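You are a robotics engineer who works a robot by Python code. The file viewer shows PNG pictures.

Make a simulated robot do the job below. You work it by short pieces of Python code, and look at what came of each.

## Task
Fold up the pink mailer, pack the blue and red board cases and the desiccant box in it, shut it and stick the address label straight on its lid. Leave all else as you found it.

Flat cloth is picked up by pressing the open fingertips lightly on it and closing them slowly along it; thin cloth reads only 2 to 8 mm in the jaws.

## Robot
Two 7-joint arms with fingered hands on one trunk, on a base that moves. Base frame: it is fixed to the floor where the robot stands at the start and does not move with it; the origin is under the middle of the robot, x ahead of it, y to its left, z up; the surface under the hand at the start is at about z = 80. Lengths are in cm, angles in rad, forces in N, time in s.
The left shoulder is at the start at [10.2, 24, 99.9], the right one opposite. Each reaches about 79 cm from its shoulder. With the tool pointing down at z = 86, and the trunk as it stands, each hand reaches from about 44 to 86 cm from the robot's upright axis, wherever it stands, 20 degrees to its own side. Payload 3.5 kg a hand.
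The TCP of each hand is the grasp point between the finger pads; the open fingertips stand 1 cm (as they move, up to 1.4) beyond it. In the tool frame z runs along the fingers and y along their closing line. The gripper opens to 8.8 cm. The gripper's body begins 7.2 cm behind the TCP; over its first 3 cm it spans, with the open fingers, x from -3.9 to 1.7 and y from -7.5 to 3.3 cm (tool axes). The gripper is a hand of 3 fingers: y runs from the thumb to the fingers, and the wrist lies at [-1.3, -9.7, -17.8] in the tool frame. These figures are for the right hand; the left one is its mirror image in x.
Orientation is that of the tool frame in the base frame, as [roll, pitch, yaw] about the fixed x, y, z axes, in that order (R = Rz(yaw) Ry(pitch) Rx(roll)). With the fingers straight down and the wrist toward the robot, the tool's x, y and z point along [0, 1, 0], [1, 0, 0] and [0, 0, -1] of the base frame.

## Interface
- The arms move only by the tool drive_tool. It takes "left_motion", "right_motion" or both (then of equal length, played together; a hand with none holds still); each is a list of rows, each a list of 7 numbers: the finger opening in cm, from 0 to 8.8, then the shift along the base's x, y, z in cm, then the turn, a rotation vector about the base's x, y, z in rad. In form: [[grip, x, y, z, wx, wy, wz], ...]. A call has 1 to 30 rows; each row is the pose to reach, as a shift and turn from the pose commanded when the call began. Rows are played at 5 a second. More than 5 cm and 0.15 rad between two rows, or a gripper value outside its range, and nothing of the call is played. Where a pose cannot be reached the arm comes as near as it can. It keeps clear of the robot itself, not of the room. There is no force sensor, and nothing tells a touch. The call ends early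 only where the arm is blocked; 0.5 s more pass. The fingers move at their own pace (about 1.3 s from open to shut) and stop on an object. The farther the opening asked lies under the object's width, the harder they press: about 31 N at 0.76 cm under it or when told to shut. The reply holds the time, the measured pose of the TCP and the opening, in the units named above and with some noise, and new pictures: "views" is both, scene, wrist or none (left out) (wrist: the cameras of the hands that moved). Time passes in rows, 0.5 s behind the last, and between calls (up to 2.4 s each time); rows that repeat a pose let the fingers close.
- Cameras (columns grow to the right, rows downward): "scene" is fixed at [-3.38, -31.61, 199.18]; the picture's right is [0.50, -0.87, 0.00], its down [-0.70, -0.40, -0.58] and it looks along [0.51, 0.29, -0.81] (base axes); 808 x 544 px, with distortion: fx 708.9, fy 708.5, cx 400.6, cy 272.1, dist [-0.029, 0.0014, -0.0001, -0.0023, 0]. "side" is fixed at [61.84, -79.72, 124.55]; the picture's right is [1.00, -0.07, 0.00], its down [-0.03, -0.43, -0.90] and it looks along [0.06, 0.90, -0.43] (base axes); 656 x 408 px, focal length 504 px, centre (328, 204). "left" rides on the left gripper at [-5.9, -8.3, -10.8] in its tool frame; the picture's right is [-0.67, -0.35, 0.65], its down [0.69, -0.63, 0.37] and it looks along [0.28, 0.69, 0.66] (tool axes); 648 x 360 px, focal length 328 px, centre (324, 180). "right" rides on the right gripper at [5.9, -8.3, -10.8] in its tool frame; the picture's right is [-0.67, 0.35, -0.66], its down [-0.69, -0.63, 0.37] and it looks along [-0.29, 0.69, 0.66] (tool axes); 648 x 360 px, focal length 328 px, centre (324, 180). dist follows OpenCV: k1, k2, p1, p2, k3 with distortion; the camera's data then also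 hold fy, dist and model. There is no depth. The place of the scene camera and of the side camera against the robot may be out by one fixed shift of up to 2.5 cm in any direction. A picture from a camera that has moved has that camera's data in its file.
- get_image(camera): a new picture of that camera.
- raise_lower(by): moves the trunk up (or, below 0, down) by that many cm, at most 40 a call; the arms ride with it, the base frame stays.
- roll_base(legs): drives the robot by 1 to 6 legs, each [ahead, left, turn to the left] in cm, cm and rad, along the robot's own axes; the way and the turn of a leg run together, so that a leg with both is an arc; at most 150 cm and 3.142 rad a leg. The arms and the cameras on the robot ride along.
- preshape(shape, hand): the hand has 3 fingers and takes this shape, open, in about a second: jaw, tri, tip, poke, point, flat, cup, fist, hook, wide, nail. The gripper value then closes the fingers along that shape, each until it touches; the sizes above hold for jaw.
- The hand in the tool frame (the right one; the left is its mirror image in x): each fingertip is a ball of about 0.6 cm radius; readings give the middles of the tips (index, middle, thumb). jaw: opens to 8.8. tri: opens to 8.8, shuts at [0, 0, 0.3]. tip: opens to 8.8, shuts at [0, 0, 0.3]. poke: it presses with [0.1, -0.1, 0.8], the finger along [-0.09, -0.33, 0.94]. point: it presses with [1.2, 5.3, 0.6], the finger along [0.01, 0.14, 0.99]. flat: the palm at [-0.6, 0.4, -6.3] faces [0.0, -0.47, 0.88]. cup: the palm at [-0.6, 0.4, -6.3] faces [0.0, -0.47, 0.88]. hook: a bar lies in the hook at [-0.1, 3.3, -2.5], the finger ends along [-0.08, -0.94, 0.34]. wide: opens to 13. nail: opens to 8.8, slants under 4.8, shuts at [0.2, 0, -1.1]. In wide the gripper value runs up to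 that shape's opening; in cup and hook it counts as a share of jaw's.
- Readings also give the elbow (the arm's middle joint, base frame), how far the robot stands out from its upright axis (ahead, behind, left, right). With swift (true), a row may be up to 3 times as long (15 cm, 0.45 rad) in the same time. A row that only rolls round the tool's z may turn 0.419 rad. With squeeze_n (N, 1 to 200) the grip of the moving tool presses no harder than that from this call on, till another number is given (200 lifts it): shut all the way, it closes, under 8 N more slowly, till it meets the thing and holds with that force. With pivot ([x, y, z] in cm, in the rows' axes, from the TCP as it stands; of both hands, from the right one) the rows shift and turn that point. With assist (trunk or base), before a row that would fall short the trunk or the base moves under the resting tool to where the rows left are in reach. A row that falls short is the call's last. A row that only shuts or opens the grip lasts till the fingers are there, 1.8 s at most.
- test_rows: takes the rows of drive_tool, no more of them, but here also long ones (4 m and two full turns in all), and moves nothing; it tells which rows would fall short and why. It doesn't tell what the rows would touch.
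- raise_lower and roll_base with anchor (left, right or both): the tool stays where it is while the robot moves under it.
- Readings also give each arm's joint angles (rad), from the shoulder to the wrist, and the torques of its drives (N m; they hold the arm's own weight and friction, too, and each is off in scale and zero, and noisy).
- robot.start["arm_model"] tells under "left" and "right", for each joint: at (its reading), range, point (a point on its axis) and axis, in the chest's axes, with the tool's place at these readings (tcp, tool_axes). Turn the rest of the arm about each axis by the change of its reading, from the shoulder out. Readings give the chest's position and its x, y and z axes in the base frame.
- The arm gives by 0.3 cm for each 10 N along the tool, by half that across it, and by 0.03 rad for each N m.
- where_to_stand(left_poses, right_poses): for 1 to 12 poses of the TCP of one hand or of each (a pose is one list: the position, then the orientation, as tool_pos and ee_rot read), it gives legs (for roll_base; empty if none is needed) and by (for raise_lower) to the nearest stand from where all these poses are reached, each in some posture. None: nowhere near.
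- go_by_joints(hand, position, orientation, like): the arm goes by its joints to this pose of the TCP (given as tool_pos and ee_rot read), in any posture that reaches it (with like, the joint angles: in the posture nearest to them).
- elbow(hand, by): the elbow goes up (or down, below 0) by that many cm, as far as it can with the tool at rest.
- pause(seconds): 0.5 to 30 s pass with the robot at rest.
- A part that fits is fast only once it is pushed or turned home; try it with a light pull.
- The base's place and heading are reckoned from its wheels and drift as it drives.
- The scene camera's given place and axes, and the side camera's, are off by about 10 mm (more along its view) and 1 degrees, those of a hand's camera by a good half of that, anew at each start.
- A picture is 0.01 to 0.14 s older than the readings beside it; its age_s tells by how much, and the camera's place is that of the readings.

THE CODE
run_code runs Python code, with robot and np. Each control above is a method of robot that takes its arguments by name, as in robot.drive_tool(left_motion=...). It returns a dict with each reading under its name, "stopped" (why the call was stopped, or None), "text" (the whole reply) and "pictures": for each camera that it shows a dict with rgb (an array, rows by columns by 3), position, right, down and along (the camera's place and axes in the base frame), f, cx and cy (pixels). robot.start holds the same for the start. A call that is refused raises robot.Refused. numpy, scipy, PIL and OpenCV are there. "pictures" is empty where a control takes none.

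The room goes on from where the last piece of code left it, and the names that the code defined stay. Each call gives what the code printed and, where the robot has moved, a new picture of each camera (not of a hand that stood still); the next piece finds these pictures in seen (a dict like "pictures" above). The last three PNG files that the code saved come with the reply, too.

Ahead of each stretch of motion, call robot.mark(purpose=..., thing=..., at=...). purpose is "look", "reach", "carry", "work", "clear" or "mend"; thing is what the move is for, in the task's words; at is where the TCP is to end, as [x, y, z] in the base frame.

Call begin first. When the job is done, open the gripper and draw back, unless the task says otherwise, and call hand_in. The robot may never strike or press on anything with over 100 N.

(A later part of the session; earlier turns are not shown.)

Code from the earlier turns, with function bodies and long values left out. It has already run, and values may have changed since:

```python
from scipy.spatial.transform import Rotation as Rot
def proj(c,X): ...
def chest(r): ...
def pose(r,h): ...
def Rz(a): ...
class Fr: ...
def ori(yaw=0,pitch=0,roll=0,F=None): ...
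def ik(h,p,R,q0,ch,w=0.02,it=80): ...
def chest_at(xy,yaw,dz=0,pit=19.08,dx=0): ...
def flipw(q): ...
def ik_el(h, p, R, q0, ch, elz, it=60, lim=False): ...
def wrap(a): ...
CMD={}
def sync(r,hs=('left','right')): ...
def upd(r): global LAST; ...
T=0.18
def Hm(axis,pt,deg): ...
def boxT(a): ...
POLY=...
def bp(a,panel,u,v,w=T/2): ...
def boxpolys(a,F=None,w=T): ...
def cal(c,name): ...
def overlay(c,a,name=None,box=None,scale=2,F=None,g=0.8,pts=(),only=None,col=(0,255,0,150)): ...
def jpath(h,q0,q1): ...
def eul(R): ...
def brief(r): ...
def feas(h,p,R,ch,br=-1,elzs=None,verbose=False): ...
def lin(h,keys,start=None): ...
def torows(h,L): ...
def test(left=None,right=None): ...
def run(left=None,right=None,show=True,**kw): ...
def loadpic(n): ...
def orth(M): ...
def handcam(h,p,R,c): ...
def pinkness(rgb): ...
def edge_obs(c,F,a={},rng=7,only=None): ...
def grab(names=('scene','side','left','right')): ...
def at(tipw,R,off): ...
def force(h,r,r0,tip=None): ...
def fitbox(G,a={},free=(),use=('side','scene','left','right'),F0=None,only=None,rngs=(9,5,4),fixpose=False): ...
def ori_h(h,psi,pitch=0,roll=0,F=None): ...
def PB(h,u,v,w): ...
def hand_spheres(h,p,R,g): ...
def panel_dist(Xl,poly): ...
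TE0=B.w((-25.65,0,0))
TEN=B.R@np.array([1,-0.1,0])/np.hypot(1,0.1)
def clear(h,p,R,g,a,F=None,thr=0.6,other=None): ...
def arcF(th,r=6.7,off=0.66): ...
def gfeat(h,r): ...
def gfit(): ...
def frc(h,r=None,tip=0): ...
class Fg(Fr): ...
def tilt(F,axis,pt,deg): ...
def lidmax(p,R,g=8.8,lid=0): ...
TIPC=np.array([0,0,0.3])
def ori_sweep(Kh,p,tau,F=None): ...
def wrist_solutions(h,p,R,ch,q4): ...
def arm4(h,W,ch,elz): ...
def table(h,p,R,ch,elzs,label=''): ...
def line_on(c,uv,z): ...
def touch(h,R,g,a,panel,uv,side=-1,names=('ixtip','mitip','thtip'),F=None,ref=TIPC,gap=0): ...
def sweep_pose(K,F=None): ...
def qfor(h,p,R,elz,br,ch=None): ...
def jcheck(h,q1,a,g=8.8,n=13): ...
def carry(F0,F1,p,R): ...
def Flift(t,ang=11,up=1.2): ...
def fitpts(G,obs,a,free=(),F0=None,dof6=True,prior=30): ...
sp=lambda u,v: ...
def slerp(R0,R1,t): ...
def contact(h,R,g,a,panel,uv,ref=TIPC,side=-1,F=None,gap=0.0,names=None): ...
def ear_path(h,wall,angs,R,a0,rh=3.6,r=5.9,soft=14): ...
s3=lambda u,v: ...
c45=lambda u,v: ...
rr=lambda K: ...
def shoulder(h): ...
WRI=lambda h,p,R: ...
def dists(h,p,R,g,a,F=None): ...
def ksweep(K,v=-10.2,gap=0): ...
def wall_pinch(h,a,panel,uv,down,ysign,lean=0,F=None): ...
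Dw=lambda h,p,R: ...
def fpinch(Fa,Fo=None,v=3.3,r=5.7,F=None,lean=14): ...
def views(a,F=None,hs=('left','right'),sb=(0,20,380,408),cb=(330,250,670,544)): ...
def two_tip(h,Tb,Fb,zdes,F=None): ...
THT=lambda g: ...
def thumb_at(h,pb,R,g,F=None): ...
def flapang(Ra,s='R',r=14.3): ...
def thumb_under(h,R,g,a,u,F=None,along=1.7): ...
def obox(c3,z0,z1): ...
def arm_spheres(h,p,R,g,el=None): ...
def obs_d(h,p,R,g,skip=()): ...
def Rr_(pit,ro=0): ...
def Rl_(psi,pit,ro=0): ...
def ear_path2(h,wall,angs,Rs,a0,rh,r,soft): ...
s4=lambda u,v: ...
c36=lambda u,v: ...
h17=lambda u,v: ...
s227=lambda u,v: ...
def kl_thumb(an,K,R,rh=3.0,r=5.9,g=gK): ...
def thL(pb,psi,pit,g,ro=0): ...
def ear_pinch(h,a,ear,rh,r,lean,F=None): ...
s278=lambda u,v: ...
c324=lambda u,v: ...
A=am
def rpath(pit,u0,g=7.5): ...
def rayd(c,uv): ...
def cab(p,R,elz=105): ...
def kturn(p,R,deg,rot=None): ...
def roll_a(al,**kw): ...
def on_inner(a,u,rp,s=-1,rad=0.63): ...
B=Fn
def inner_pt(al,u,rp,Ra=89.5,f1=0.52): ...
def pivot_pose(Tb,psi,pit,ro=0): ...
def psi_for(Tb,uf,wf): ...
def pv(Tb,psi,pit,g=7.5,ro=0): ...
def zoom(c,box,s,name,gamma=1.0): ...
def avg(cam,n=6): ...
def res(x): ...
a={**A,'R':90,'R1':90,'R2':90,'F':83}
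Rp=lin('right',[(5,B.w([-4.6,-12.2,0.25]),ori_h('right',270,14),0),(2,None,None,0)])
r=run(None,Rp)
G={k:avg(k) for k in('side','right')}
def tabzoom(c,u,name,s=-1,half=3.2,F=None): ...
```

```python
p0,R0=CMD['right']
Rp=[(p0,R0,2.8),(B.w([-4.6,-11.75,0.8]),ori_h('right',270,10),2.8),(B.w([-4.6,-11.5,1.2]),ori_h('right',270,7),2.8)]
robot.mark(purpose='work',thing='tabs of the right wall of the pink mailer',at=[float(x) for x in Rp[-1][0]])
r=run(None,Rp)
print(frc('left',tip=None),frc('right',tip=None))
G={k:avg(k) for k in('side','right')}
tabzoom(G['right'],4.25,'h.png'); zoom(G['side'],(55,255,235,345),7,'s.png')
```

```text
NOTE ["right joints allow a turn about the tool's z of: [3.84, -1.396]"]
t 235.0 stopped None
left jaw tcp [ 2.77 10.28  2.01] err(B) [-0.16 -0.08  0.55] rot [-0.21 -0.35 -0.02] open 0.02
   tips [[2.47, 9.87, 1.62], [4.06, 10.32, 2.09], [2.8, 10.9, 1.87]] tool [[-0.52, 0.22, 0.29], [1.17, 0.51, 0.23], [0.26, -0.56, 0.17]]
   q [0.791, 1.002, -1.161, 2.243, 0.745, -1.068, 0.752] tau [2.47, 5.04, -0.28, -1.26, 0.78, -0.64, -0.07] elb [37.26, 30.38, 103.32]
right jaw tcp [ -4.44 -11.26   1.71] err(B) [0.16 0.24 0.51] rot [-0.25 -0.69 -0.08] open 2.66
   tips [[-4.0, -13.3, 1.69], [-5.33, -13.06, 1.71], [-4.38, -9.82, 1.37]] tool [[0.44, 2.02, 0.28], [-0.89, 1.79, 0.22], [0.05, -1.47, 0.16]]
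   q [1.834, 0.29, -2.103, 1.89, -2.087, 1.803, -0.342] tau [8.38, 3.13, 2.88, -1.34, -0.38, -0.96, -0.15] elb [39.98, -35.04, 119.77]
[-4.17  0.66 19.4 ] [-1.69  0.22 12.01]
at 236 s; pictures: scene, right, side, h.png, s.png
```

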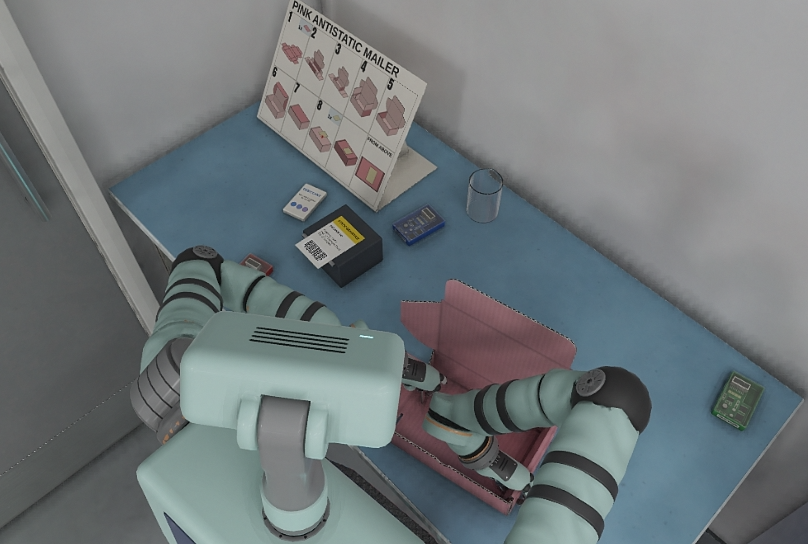

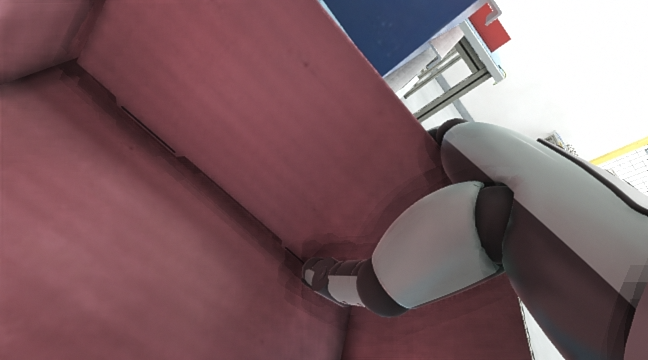

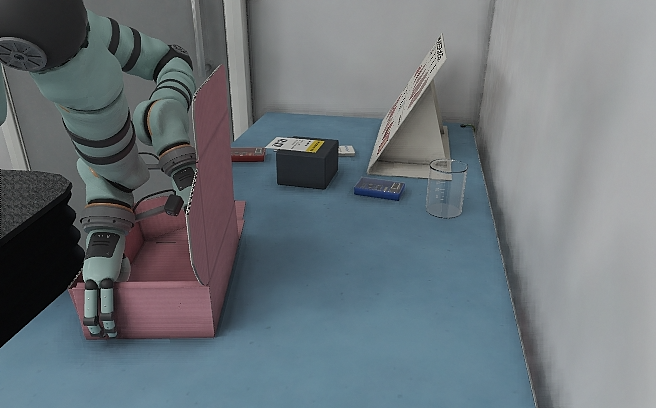

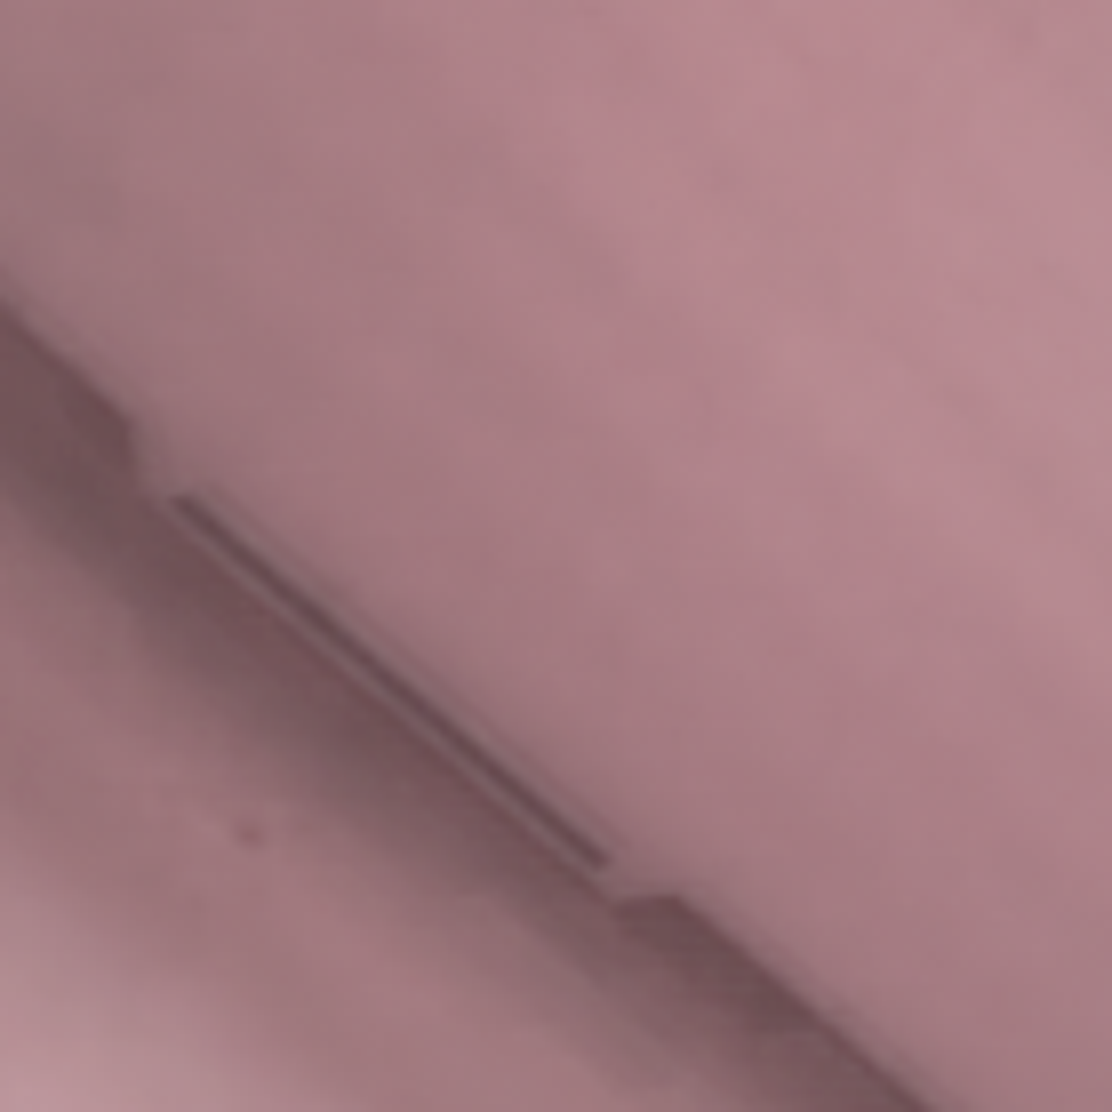

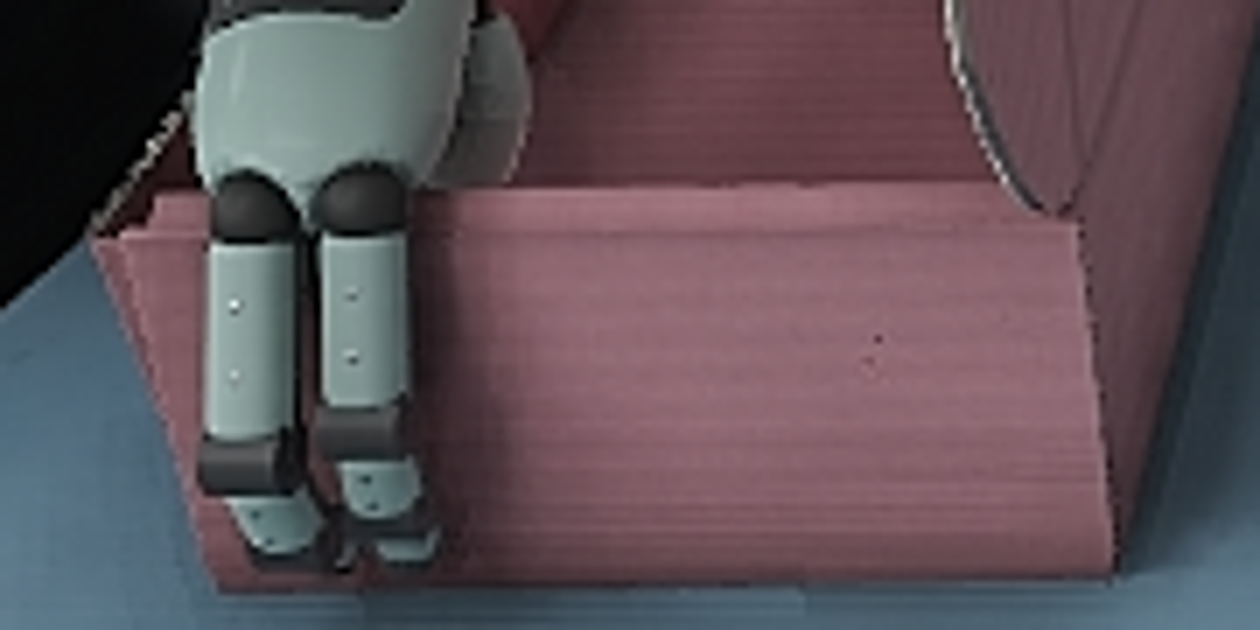

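```python
A.update({'R':90,'R1':65,'R2':104,'F':84,'K':91,'lid':-1,'WL':18,'WR':0})
Fn,An=fitbox(grab(),A,free=('F','K','lid','WL','FL','WR'))
print('table edge u at v=-12,0,12,28',[round(float(((TE0[:2]-B.w([0,v,0])[:2])@TEN[:2])/(B.R[:2,0]@TEN[:2])),1) for v in(-12,0,12,28)])
pL0,RL0=CMD['left']; pm,Rm=pose(LAST,'left')
print('left psi',np.degrees(np.arctan2(*(B.R.T@RL0[:,1])[[1,0]])), (B.R.T@RL0).round(2))
oth=(*pose(LAST,'right'),2.8)
for ro in(-20,20): print(ro,B.l(WRI('left',B.w([0,10,4]),Rl_(0,0,ro))).round(1))
for ro in (0,10,20,25):
    for sg in (1,-1):
        R=Rl_(0,0,sg*ro); print(sg*ro,clear('left',B.w([0,9.6,4.3]),R,6,{**A,'K':84,'KL':133,'FL':133},thr=1.2,other=oth),Dw('left',B.w([0,9.6,4.3]),R),Dw('left',B.w([0,18,11]),R))
```

```text
n 64 rms 0.73 shift [-0.04  0.1   0.19] {'F': 84.0, 'K': 91.0, 'lid': -2.0, 'WL': 17.4, 'FL': 59.8, 'WR': 0.0}
table edge u at v=-12,0,12,28 [-17.3, -14.8, -12.3, -9.0]
left psi -65.14348962804321 [[ 0.88  0.42  0.23]
 [ 0.42 -0.91  0.05]
 [ 0.23  0.05 -0.97]]
-20 [-9.7  5.1 21.2]
20 [-9.7 17.3 20.3]
0 ['FL:thtip 0.79', 'KL:ix2 0.02', 'hand:cam-wrist -1.50'] 29.4 22.8
0 ['FL:thtip 0.79', 'KL:ix2 0.02', 'hand:cam-wrist -1.50'] 29.4 22.8
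10 ['FL:thtip 0.77', 'KL:ix1 0.35', 'hand:cam-wrist -0.30'] 28.1 22.1
-10 ['FL:th1 0.69', 'KL:ix2 -0.37', 'hand:cam-wrist -1.46'] 31.3 24.1
20 ['FL:thtip 0.75', 'KL:ixtip 0.48', 'hand:cam-wrist 1.55'] 27.4 22.0
-20 ['FL:th1 0.37', 'KL:ix2 -0.75', 'hand:wrist-wrist -2.54'] 33.5 25.8
25 ['FL:thtip 0.74', 'KL:ixtip 0.48'] 27.3 22.2
-25 ['FL:th1 0.17', 'KL:ix1 -0.65', 'hand:wrist-wrist -3.74'] 34.7 26.8
at 236 s; pictures: none, as the robot has not moved
```

```python
A.update({'lid':-2,'WL':17.5,'FL':60})
Aop={**A,'K':84,'lid':0}
def ear_ang(p,R,g,ear,a=Aop):
    for e in np.arange(40,150,1.0):
        M=boxT({**a,ear:e})[ear]; N,X,rad=hand_spheres('left',p,R,g); Xl=(np.c_[B.l(X),np.ones(len(X))]@np.linalg.inv(M).T)[:,:3]
        d=panel_dist(Xl,POLY[ear])-rad; near=panel_dist(Xl*[1,1,0]+[0,0,T/2],POLY[ear])<0.5
        if d.min()>=0 and (Xl[near,2]<0).all(): return e,N[d.argmin()]
    return None
for dw,zv in((2.4,-0.35),(2.4,-0.5),(3.2,-0.35),(3.2,-0.5)):
    p,R,g=two_tip('left',(-3.8,8.6,2.6+dw),(3.8,9.3,2.6),(-0.3,zv,-1))
    print(dw,zv,round(g,1),ear_ang(p,R,g,'FL'),ear_ang(p,R,g,'KL'),clear('left',p,R,g,{**Aop,'KL':135,'FL':135},thr=1.2,other=oth),Dw('left',p,R),Dw('left',p+B.R@[0,9,0],R),Dw('left',p+B.R@[0,9,7],R),B.l(WRI('left',p,R)).round(1))
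    table('left',p+B.R@[0,9,0],R,chest(LAST),(100,105,110,115))
```

```text
2.4 -0.35 6.7 (np.float64(133.0), 'thtip') (np.float64(136.0), 'ix2') ['FL:thtip 0.23', 'KL:ix1 -0.05', 'hand:cam-wrist -0.56'] 30.9 28.5 26.1 [-4.7 15.  22.9]
 | 100 j4=2.3 N[1.2 -1.7 2.0] P[-3.0 1.7 -2.2] | 105 j4=2.4 N[1.2 -1.5 2.1] P[-2.8 1.5 -2.0] | 110 j4=2.4 N[1.1 -1.3 2.2] P[-2.8 1.3 -1.7] | 115 j4=2.4 N[1.0 -1.2 2.3] P[-2.8 1.2 -1.5]
2.4 -0.5 6.7 (np.float64(133.0), 'thtip') (np.float64(135.0), 'ix1') ['FL:thtip 0.24', 'KL:ix1 0.08', 'hand:cam-wrist 1.00'] 30.1 28.3 25.7 [-5.2 16.9 22. ]
 | 100 j4=2.3 N[1.2 -1.5 1.9] P[-2.9 1.5 -2.1] | 105 j4=2.4 N[1.1 -1.3 2.0] P[-2.8 1.3 -1.9] | 110 j4=2.4 N[1.0 -1.2 2.1] P[-2.8 1.2 -1.6] | 115 j4=2.4 N[0.9 -1.0 2.3] P[-2.8 1.0 -1.4]
3.2 -0.35 7.0 (np.float64(133.0), 'thtip') (np.float64(139.0), 'ix2') ['FL:thtip 0.30', 'KL:ix2 -0.20', 'hand:cam-wrist 0.26'] 32.0 29.8 27.6 [-3.  15.1 23.6]
 | 100 j4=2.3 N[1.4 -1.7 2.0] P[-2.8 1.7 -2.3] | 105 j4=2.3 N[1.3 -1.5 2.0] P[-2.7 1.5 -2.0] | 110 j4=2.3 N[1.3 -1.3 2.1] P[-2.6 1.3 -1.8] | 115 j4=2.3 N[1.2 -1.1 2.2] P[-2.6 1.1 -1.6]
3.2 -0.5 7.0 (np.float64(132.0), 'thtip') (np.float64(135.0), 'ix1') ['FL:thtip 0.32', 'KL:ix1 0.00', 'hand:cam-wrist 1.70'] 31.2 29.5 27.1 [-3.5 17.1 22.7]
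 | 100 j4=2.3 N[1.3 -1.6 1.9] P[-2.8 1.6 -2.2] | 105 j4=2.3 N[1.3 -1.4 2.0] P[-2.7 1.4 -1.9] | 110 j4=2.3 N[1.2 -1.2 2.0] P[-2.6 1.2 -1.7] | 115 j4=2.3 N[1.1 -1.0 2.2] P[-2.6 1.0 -1.5]
at 236 s; pictures: none, as the robot has not moved
```

```python
def ride(p,R,a0,a1,panel,F=None):
    F=F or B; M=boxT(a1)[panel]@np.linalg.inv(boxT(a0)[panel]); return F.w((M@np.r_[F.l(p),1])[:3]),F.R@M[:3,:3]@F.R.T@R
def leanp(p,R,deg):
    t=p+R@np.array([0,0,0.3]); R2=R@Rot.from_euler('y',deg,degrees=True).as_matrix(); return t-R2@np.array([0,0,0.3]),R2
a0={**A,'K':91,'KL':110}; pm=pose(LAST,'left')[0]; 
print(B.l(pm),clear('left',pm,RL0,0,a0,thr=1))
Rhold=(B.w([-4.6,-11.55,1.15]),ori_h('right',270,1),0)
for K_,e,ln in[(91,110,0),(84,110,0),(84,122,0),(84,135,0),(84,135,-10),(84,135,10),(84,135,20),(84,100,10),(84,85,0)]:
    a1={**A,'K':K_,'KL':e,'lid':0}; p,R=leanp(*ride(pm,RL0,a0,a1,'KL'),ln)
    print(K_,e,ln,B.l(p).round(1),B.l(WRI('left',p,R)).round(1),Dw('left',p,R),clear('left',p,R,0,a1,thr=1,other=Rhold),'| WL0',clear('left',p,R,0,{**a1,'WL':0},thr=0.5))
```

```text
[ 2.77 10.28  2.01] ['base:thtip 0.85', 'KL:mitip -0.25']
91 110 0 [ 2.8 10.3  2. ] [-4.2 18.8 19.1] 31.8 ['base:thtip 0.85', 'KL:mitip -0.25'] | WL0 ['KL:mitip -0.25']
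84 110 0 [ 3.  10.3  2.6] [-1.8 18.8 20.4] 33.1 ['KL:mitip -0.25'] | WL0 ['KL:mitip -0.25']
84 122 0 [3.5 9.2 2.6] [-3.  16.1 20.6] 32.9 ['KL:mitip -0.25'] | WL0 ['KL:mitip -0.25']
84 135 0 [4.3 8.2 2.5] [-3.5 13.1 20.6] 33.6 ['KL:mitip -0.25'] | WL0 ['KL:mitip -0.25']
84 135 -10 [4.3 8.3 2.5] [-1.5 15.5 20.6] 34.3 ['K:mi2 0.71', 'lid:mi2 0.75', 'KL:mitip -0.24'] | WL0 ['KL:mitip -0.24']
84 135 10 [4.2 8.2 2.5] [-5.6 10.7 20.1] 33.4 ['KL:mitip -0.25'] | WL0 ['KL:mitip -0.25']
84 135 20 [4.2 8.2 2.5] [-7.5  8.5 19.1] 33.7 ['F:cam 0.33', 'KL:mitip -0.25', 'hand:wrist-wrist 1.53'] | WL0 ['F:cam 0.33', 'KL:mitip -0.25']
84 100 10 [ 2.8 11.2  2.7] [-3.5 19.9 19.9] 31.7 ['KL:mitip -0.25'] | WL0 ['KL:mitip -0.25']
84 85 0 [ 2.8 12.7  2.7] [ 2.1 23.2 20. ] 35.9 ['KL:mitip -0.25'] | WL0 ['KL:mitip -0.25']
at 236 s; pictures: none, as the robot has not moved
```

```python
Lp=[]
for K_,e in[(90,111),(87,116),(85,123),(84.5,130),(84.5,134.5),(84.5,135),(84.5,135),(84.5,135),(84.5,130),(84.5,122),(84.5,114),(84.5,106),(84.5,98),(84.5,90),(84.5,84)]:
    a1={**A,'K':K_,'KL':e,'lid':0}; Lp.append((*ride(pm,RL0,a0,a1,'KL'),0))
Lp=lin('left',[(1,*x) for x in Lp]); print(len(Lp))
p0,R0=CMD['right']
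Rp=lin('right',[(4,None,None,None),(1,B.w([-4.6,-11.4,1.2]),ori_h('right',270,6),0),(8,Rhold[0],Rhold[1],0)])
Rp=Rp+[Rp[-1]]*(len(Lp)-len(Rp))
t=test(Lp,Rp)
if t['text'].startswith('every row'):
    robot.mark(purpose='work',thing='back-left ear of the pink mailer',at=[float(x) for x in Lp[-1][0]])
    r=run(Lp,Rp)
    print(frc('left',tip=None),frc('right',tip=None))
    G=grab(); A.update({'K':84.5,'KL':84,'lid':0,'R1':65,'R2':113})
    Fn,An=fitbox(G,A,free=('F','K','lid','WL','FL','KL','WR')); views(An,Fn,sb=(20,100,320,380),cb=(340,250,640,544))
```

```text
15
every row is in reach
left fingertips at the last pose, as now bent (base frame): [[46.8, -4.7, 82.2], [48.5, -5.1, 82.6], [47.7, -3.9, 82.4]]
right fingertips at the last pose, as now bent (base frame): [[39.0, -30.3, 81.0], [37.7, -29.9, 81.0], [38.7, -26.7, 81.0]]
NOTE ["left joints allow a turn about the tool's z of: [2.967, -2.443]", "right joints allow a turn about the tool's z of: [3.84, -1.222]"]
t 239.4 stopped None
left jaw tcp [ 2.69 12.94  2.6 ] err(B) [-0.08  0.18 -0.02] rot [-0.17  0.14 -0.  ] open 0.02
   tips [[2.18, 12.85, 2.25], [3.87, 12.41, 2.53], [2.98, 13.49, 2.43]] tool [[-0.55, 0.08, 0.29], [1.17, 0.51, 0.23], [0.26, -0.56, 0.17]]
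   q [1.016, 1.173, -1.337, 2.087, 1.51, -0.639, -0.276] tau [8.18, 5.66, 5.12, 1.43, 0.0, 0.12, 0.12] elb [38.98, 31.89, 110.36]
right jaw tcp [ -4.46 -11.41   1.73] err(B) [0.14 0.14 0.58] rot [-0.41 -0.11 -0.25] open 1.56
   tips [[-3.88, -12.83, 1.49], [-5.24, -12.85, 1.45], [-4.37, -11.36, 1.92]] tool [[0.58, 1.41, 0.28], [-0.78, 1.43, 0.32], [0.09, -0.05, -0.19]]
   q [1.815, 0.379, -2.077, 1.955, -2.115, 1.726, -0.312] tau [7.36, 1.65, 4.58, -0.9, -0.49, -1.97, -0.18] elb [39.91, -37.92, 120.13]
[-1.54  0.5   3.25] [-1.06 -5.21 15.91]
n 65 rms 0.25 shift [0.06 0.12 0.35] {'F': 84.0, 'K': 85.2, 'lid': 1.6, 'WL': 18.5, 'FL': 60.0, 'KL': 81.3, 'WR': 0.4}
at 239 s; pictures: scene, right, left, side, s.png, c.png, h.png
```

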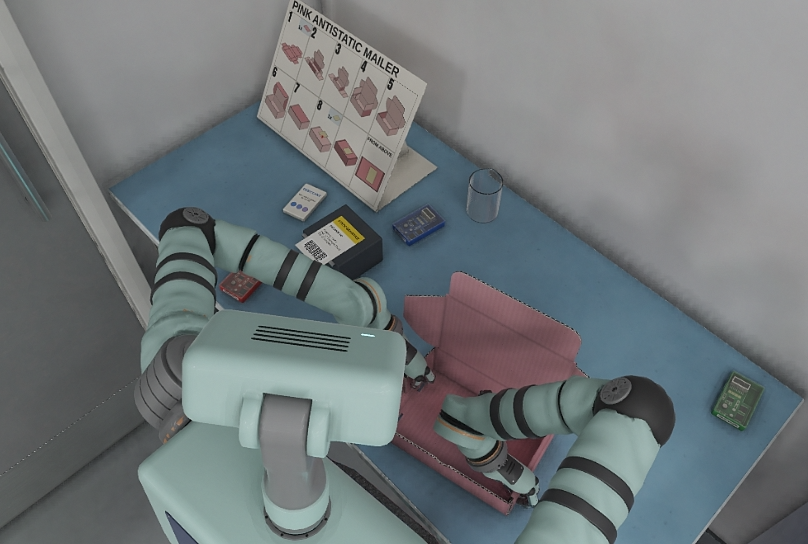

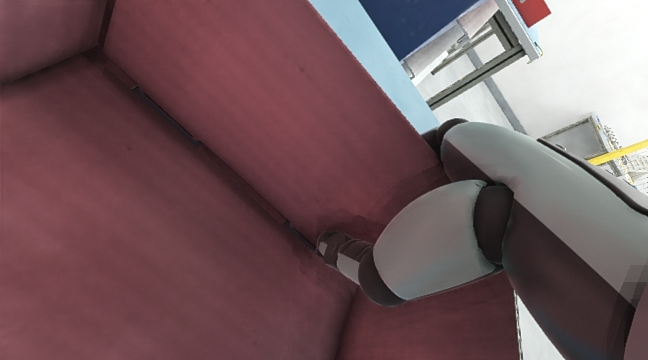

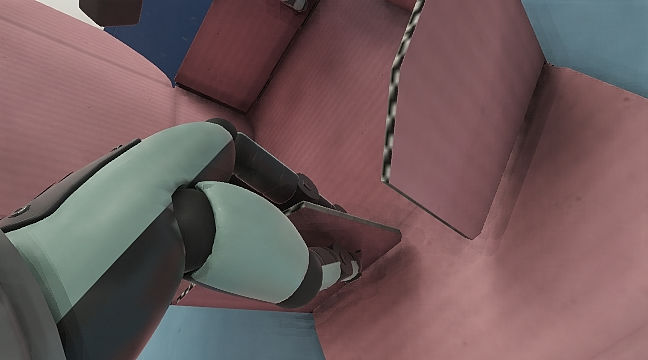

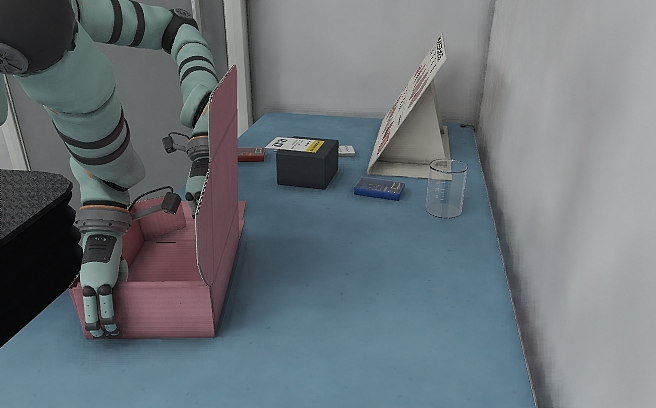

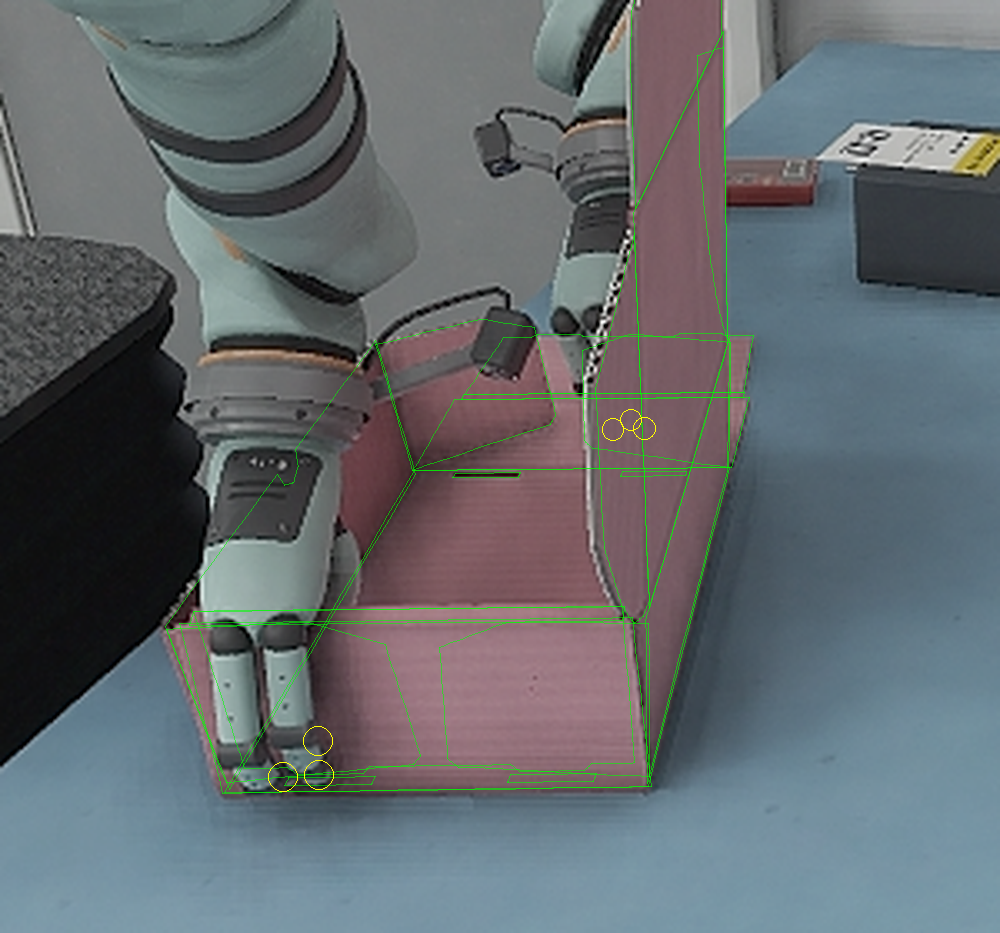

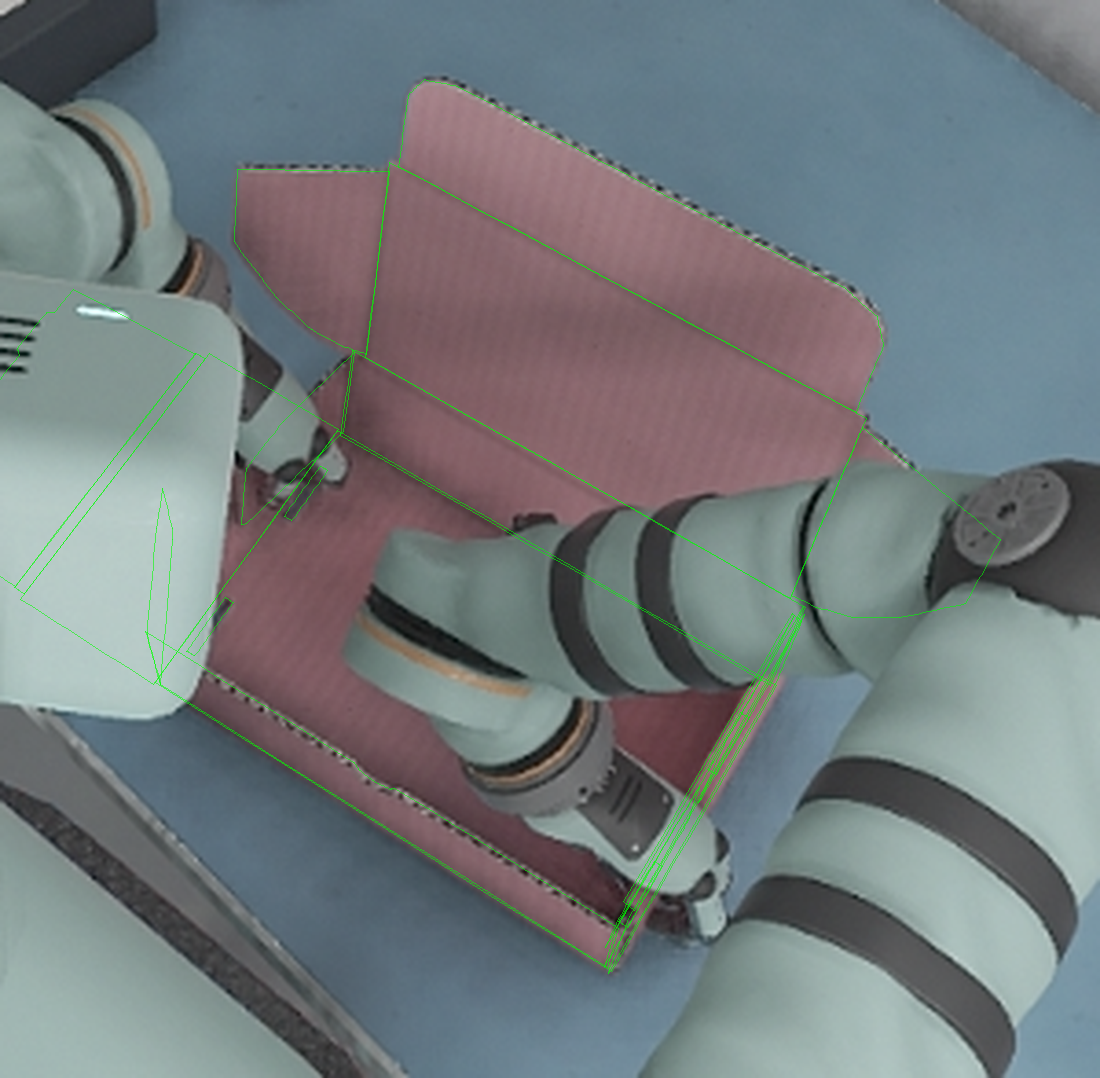

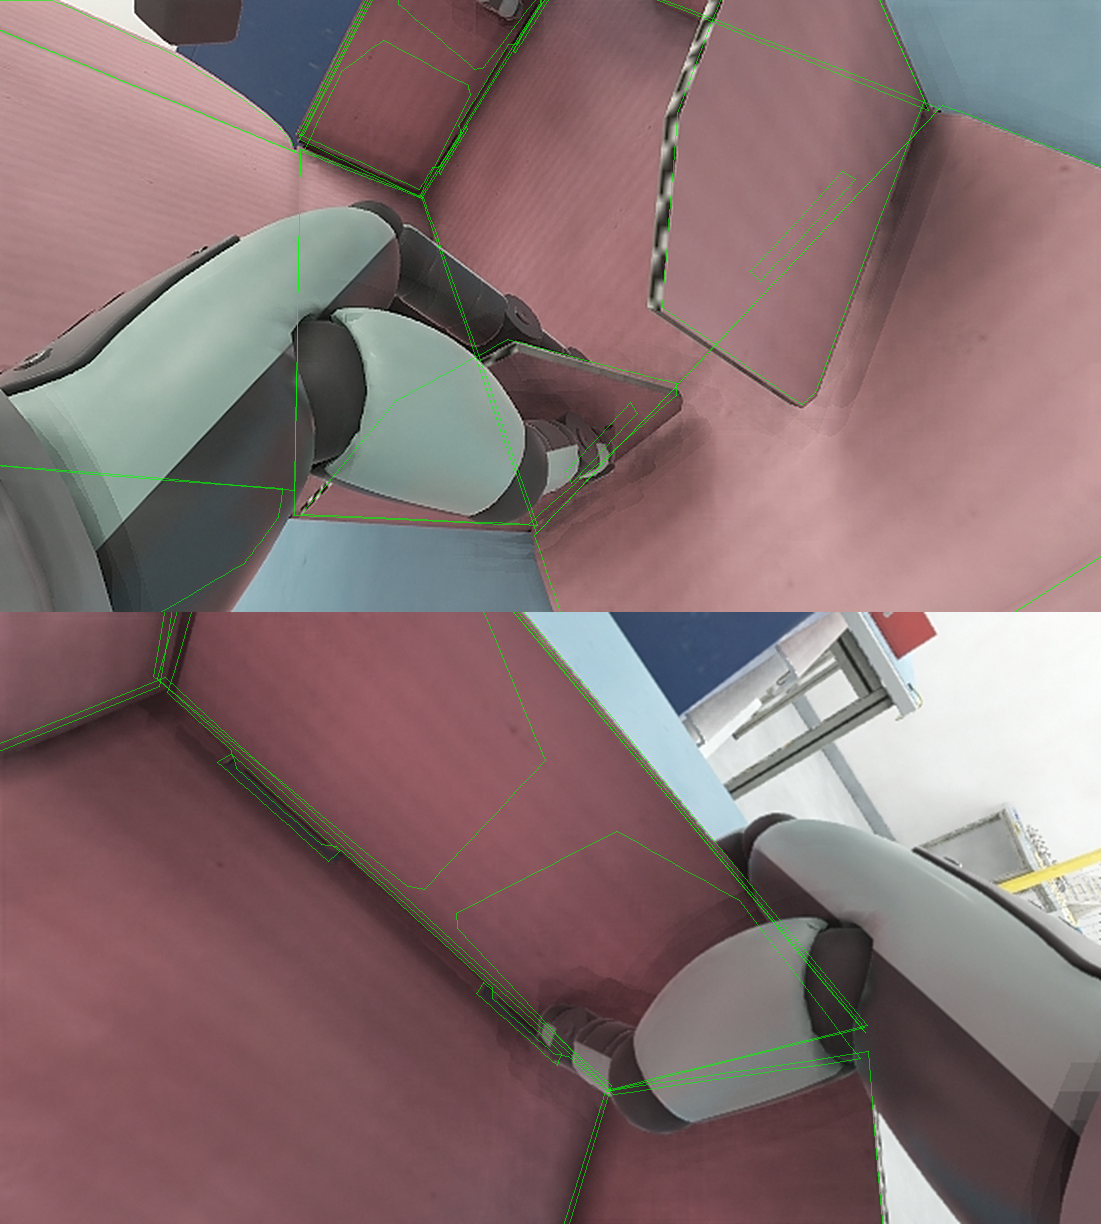

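```python
B=Fn; A.update({k:An[k] for k in('F','K','lid','WL','FL','KL','WR')}); A['KL']=80
print(TIPC)
g=4.0; p0,R0=CMD['left']; oth=(*pose(LAST,'right'),1.0)
Rw=Rl_(85,5,-10); print('wrist',B.l(WRI('left',B.w([0,0,0]),Rw)))
if B.l(WRI('left',B.w([0,0,0]),Rw))[0]>0: Rw=Rl_(85,5,10)
FTIP=lambda g:np.array([0.2,0.6+0.497*g,0.28])
pw,nm=contact('left',Rw,g,{**A,'WL':-7,'lid':0},'WL',(21.3,15.3),ref=FTIP(g),side=1,names=('mi','ix')); print(nm,B.l(pw))
ks=[(1,p0,R0,g),(1,p0+[0,0,3.5],R0,g),(1,B.w([3.0,13.6,10.3]),slerp(R0,Rw,0.5),g),(1,B.w([4.6,16.3,13]),Rw,g),(2,pw,Rw,g),(1,pw,Rw,g),(1,B.w([4.6,19,12.5]),Rw,g),(2,B.w([-1.2,21.7,8]),Rl_(90,14),g)]
Lp=lin('left',ks); aa=[A]*len(Lp)
for e in (48,58,68,78,88,98,108,118,128,134,135,135,135,130,120,110,100,90,80,68):
    a={**A,'FL':e,'WL':0}; R=Rl_(np.interp(e,[50,135],[86,108]),20)
    p,nm=contact('left',R,g,a,'FL',(-11.8,12.05+5.2),ref=FTIP(g),side=-1); Lp.append((p,R,g)); aa.append(a if e>60 else {**a,'FL':60})
for (p,R,g_),a in zip(Lp,aa): print(round(a['FL']),B.l(p).round(1),Dw('left',p,R),clear('left',p,R,g,a,thr=1.2,other=oth),obs_d('left',p,R,g))
Lp=lin('left',[(1,*x) for x in Lp]); print(len(Lp)); test(Lp,None)
```

```text
[0.  0.  0.3]
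wrist [-2.62 11.03 16.86]
mitip [ 7.92 18.   13.38]
60 [ 2.8 12.6  2.6] 36.0 ['KL:th2 1.15', 'WL:flange 0.68'] {}
60 [ 2.8 12.6  6.1] 34.6 ['WL:flange 0.65'] {}
60 [ 3.  13.6 10.3] 32.4 [] {}
60 [ 4.6 16.3 13. ] 32.3 [] {}
60 [ 6.3 17.2 13.2] 33.9 ['WL:mitip -0.17'] {}
60 [ 7.9 18.  13.4] 35.6 ['WL:mib -0.83'] {}
60 [ 7.9 18.  13.4] 35.6 ['WL:mib -0.83'] {}
60 [ 4.6 19.  12.5] 32.5 ['WL:mitip 0.85'] {}
60 [ 1.7 20.3 10.2] 32.7 [] {}
60 [-1.2 21.7  8. ] 33.5 [] {}
60 [-5.9 19.1  3.5] 31.4 ['FL:mi2 1.15'] {}
60 [-5.  18.4  3.6] 32.4 ['FL:mi2 0.18'] {}
68 [-4.3 17.6  3.7] 33.3 ['FL:mi1 -0.01'] {}
78 [-3.7 16.7  3.7] 34.2 ['FL:mi1 -0.02'] {}
88 [-3.2 15.7  3.7] 35.0 ['FL:mi1 -0.02'] {}
98 [-3.  14.7  3.7] 35.6 ['FL:ix2 -0.01'] {}
108 [-3.  13.8  3.7] 36.2 ['FL:ix2 -0.02'] {}
118 [-3.1 12.9  3.7] 36.7 ['FL:ix2 -0.01'] {}
128 [-3.3 12.   3.7] 37.1 ['FL:ix2 -0.02'] {}
134 [-3.5 11.6  3.7] 37.3 ['FL:ixtip -0.00'] {}
135 [-3.5 11.5  3.7] 37.3 ['FL:ixtip -0.01'] {}
135 [-3.5 11.5  3.7] 37.3 ['FL:ixtip -0.01'] {}
135 [-3.5 11.5  3.7] 37.3 ['FL:ixtip -0.01'] {}
130 [-3.4 11.9  3.7] 37.2 ['FL:ix2 -0.00'] {}
120 [-3.1 12.7  3.7] 36.8 ['FL:ix2 -0.01'] {}
110 [-3.  13.6  3.7] 36.3 ['FL:ix2 -0.00'] {}
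100 [-3.  14.5  3.7] 35.8 ['FL:ix2 -0.02'] {}
90 [-3.2 15.5  3.7] 35.1 ['FL:mi1 -0.01'] {}
80 [-3.6 16.5  3.7] 34.4 ['FL:mi1 -0.01'] {}
68 [-4.3 17.6  3.7] 33.3 ['FL:mi1 -0.01'] {}
31
every row is in reach
left fingertips at the last pose, as now bent (base frame): [[40.0, 0.7, 83.4], [41.7, 0.3, 83.6], [40.8, 1.4, 83.2]]
at 239 s; pictures: scene, side
```

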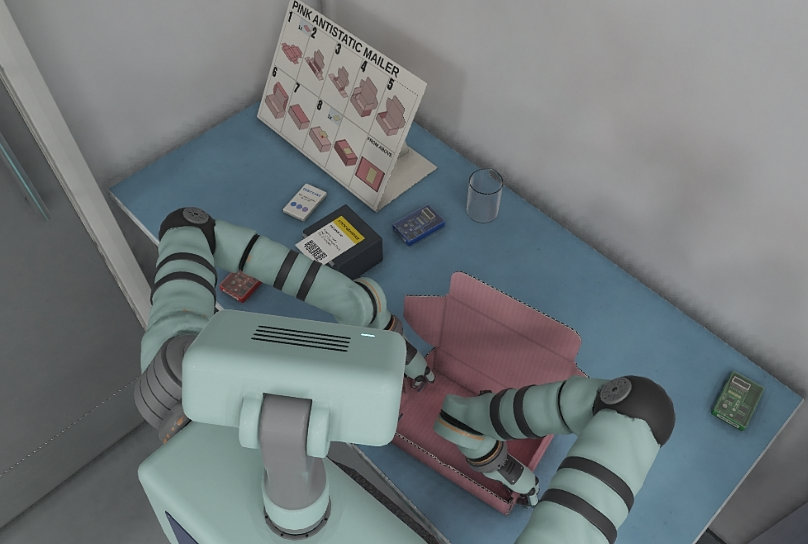

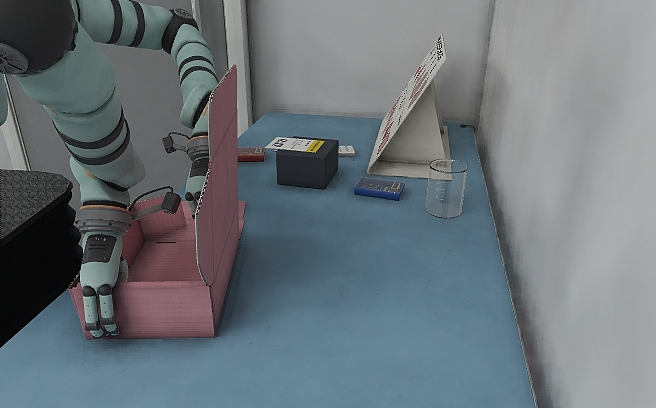

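```python
robot.mark(purpose='work',thing='left wing of the lid of the pink mailer',at=[float(x) for x in Lp[5][0]])
r=run(Lp[:6],None,show=False)
if not r['stopped']:
    robot.mark(purpose='work',thing='front-left ear of the pink mailer',at=[float(x) for x in Lp[-1][0]])
    r=run(Lp[7:],None)
print(frc('left',tip=None),frc('right',tip=None))
G=grab(); A.update({'FL':76,'WL':2,'KL':78})
Fn,An=fitbox(G,A,free=('F','K','lid','WL','FL','KL','WR')); views(An,Fn,sb=(20,100,320,380),cb=(340,250,640,544))
```

```text
NOTE ["left joints allow a turn about the tool's z of: [4.189, -0.175]"]
NOTE ["left joints allow a turn about the tool's z of: [3.84, -0.349]"]
t 248.2 stopped None
left jaw tcp [-4.32 17.65  3.52] err(B) [-0.05  0.01 -0.13] rot [-0.2  -0.05 -0.17] open 3.97
   tips [[-4.92, 15.1, 4.11], [-3.44, 14.99, 4.01], [-4.29, 20.08, 2.47]] tool [[-0.57, 2.6, 0.33], [0.92, 2.65, 0.46], [-0.01, -2.65, 0.15]]
   q [0.621, 1.408, -1.14, 2.176, 2.347, -0.473, -1.279] tau [6.52, 7.61, 5.35, 2.14, 0.33, 0.07, 0.03] elb [31.07, 38.04, 110.93]
right jaw tcp [ -4.55 -11.6    1.65] err(B) [0.18 0.04 0.5 ] rot [-0.24 -0.06 -0.36] open 1.55
   tips [[-3.99, -13.03, 1.4], [-5.46, -13.07, 1.53], [-4.46, -11.39, 1.9]] tool [[0.58, 1.41, 0.28], [-0.89, 1.47, 0.15], [0.09, -0.21, -0.25]]
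   q [1.813, 0.382, -2.077, 1.957, -2.117, 1.723, -0.312] tau [7.75, 2.49, 3.31, -0.2, -0.23, -1.24, -0.12] elb [39.98, -38.03, 119.84]
[-0.23  0.71 -1.58] [-0.6  -1.7  13.73]
n 75 rms 0.30 shift [ 0.31  0.02 -1.12] {'F': 81.7, 'K': 86.4, 'lid': -0.0, 'WL': 11.5, 'FL': 73.1, 'KL': 68.8, 'WR': 1.8}
at 248 s; pictures: scene, left, side, s.png, c.png, h.png
```

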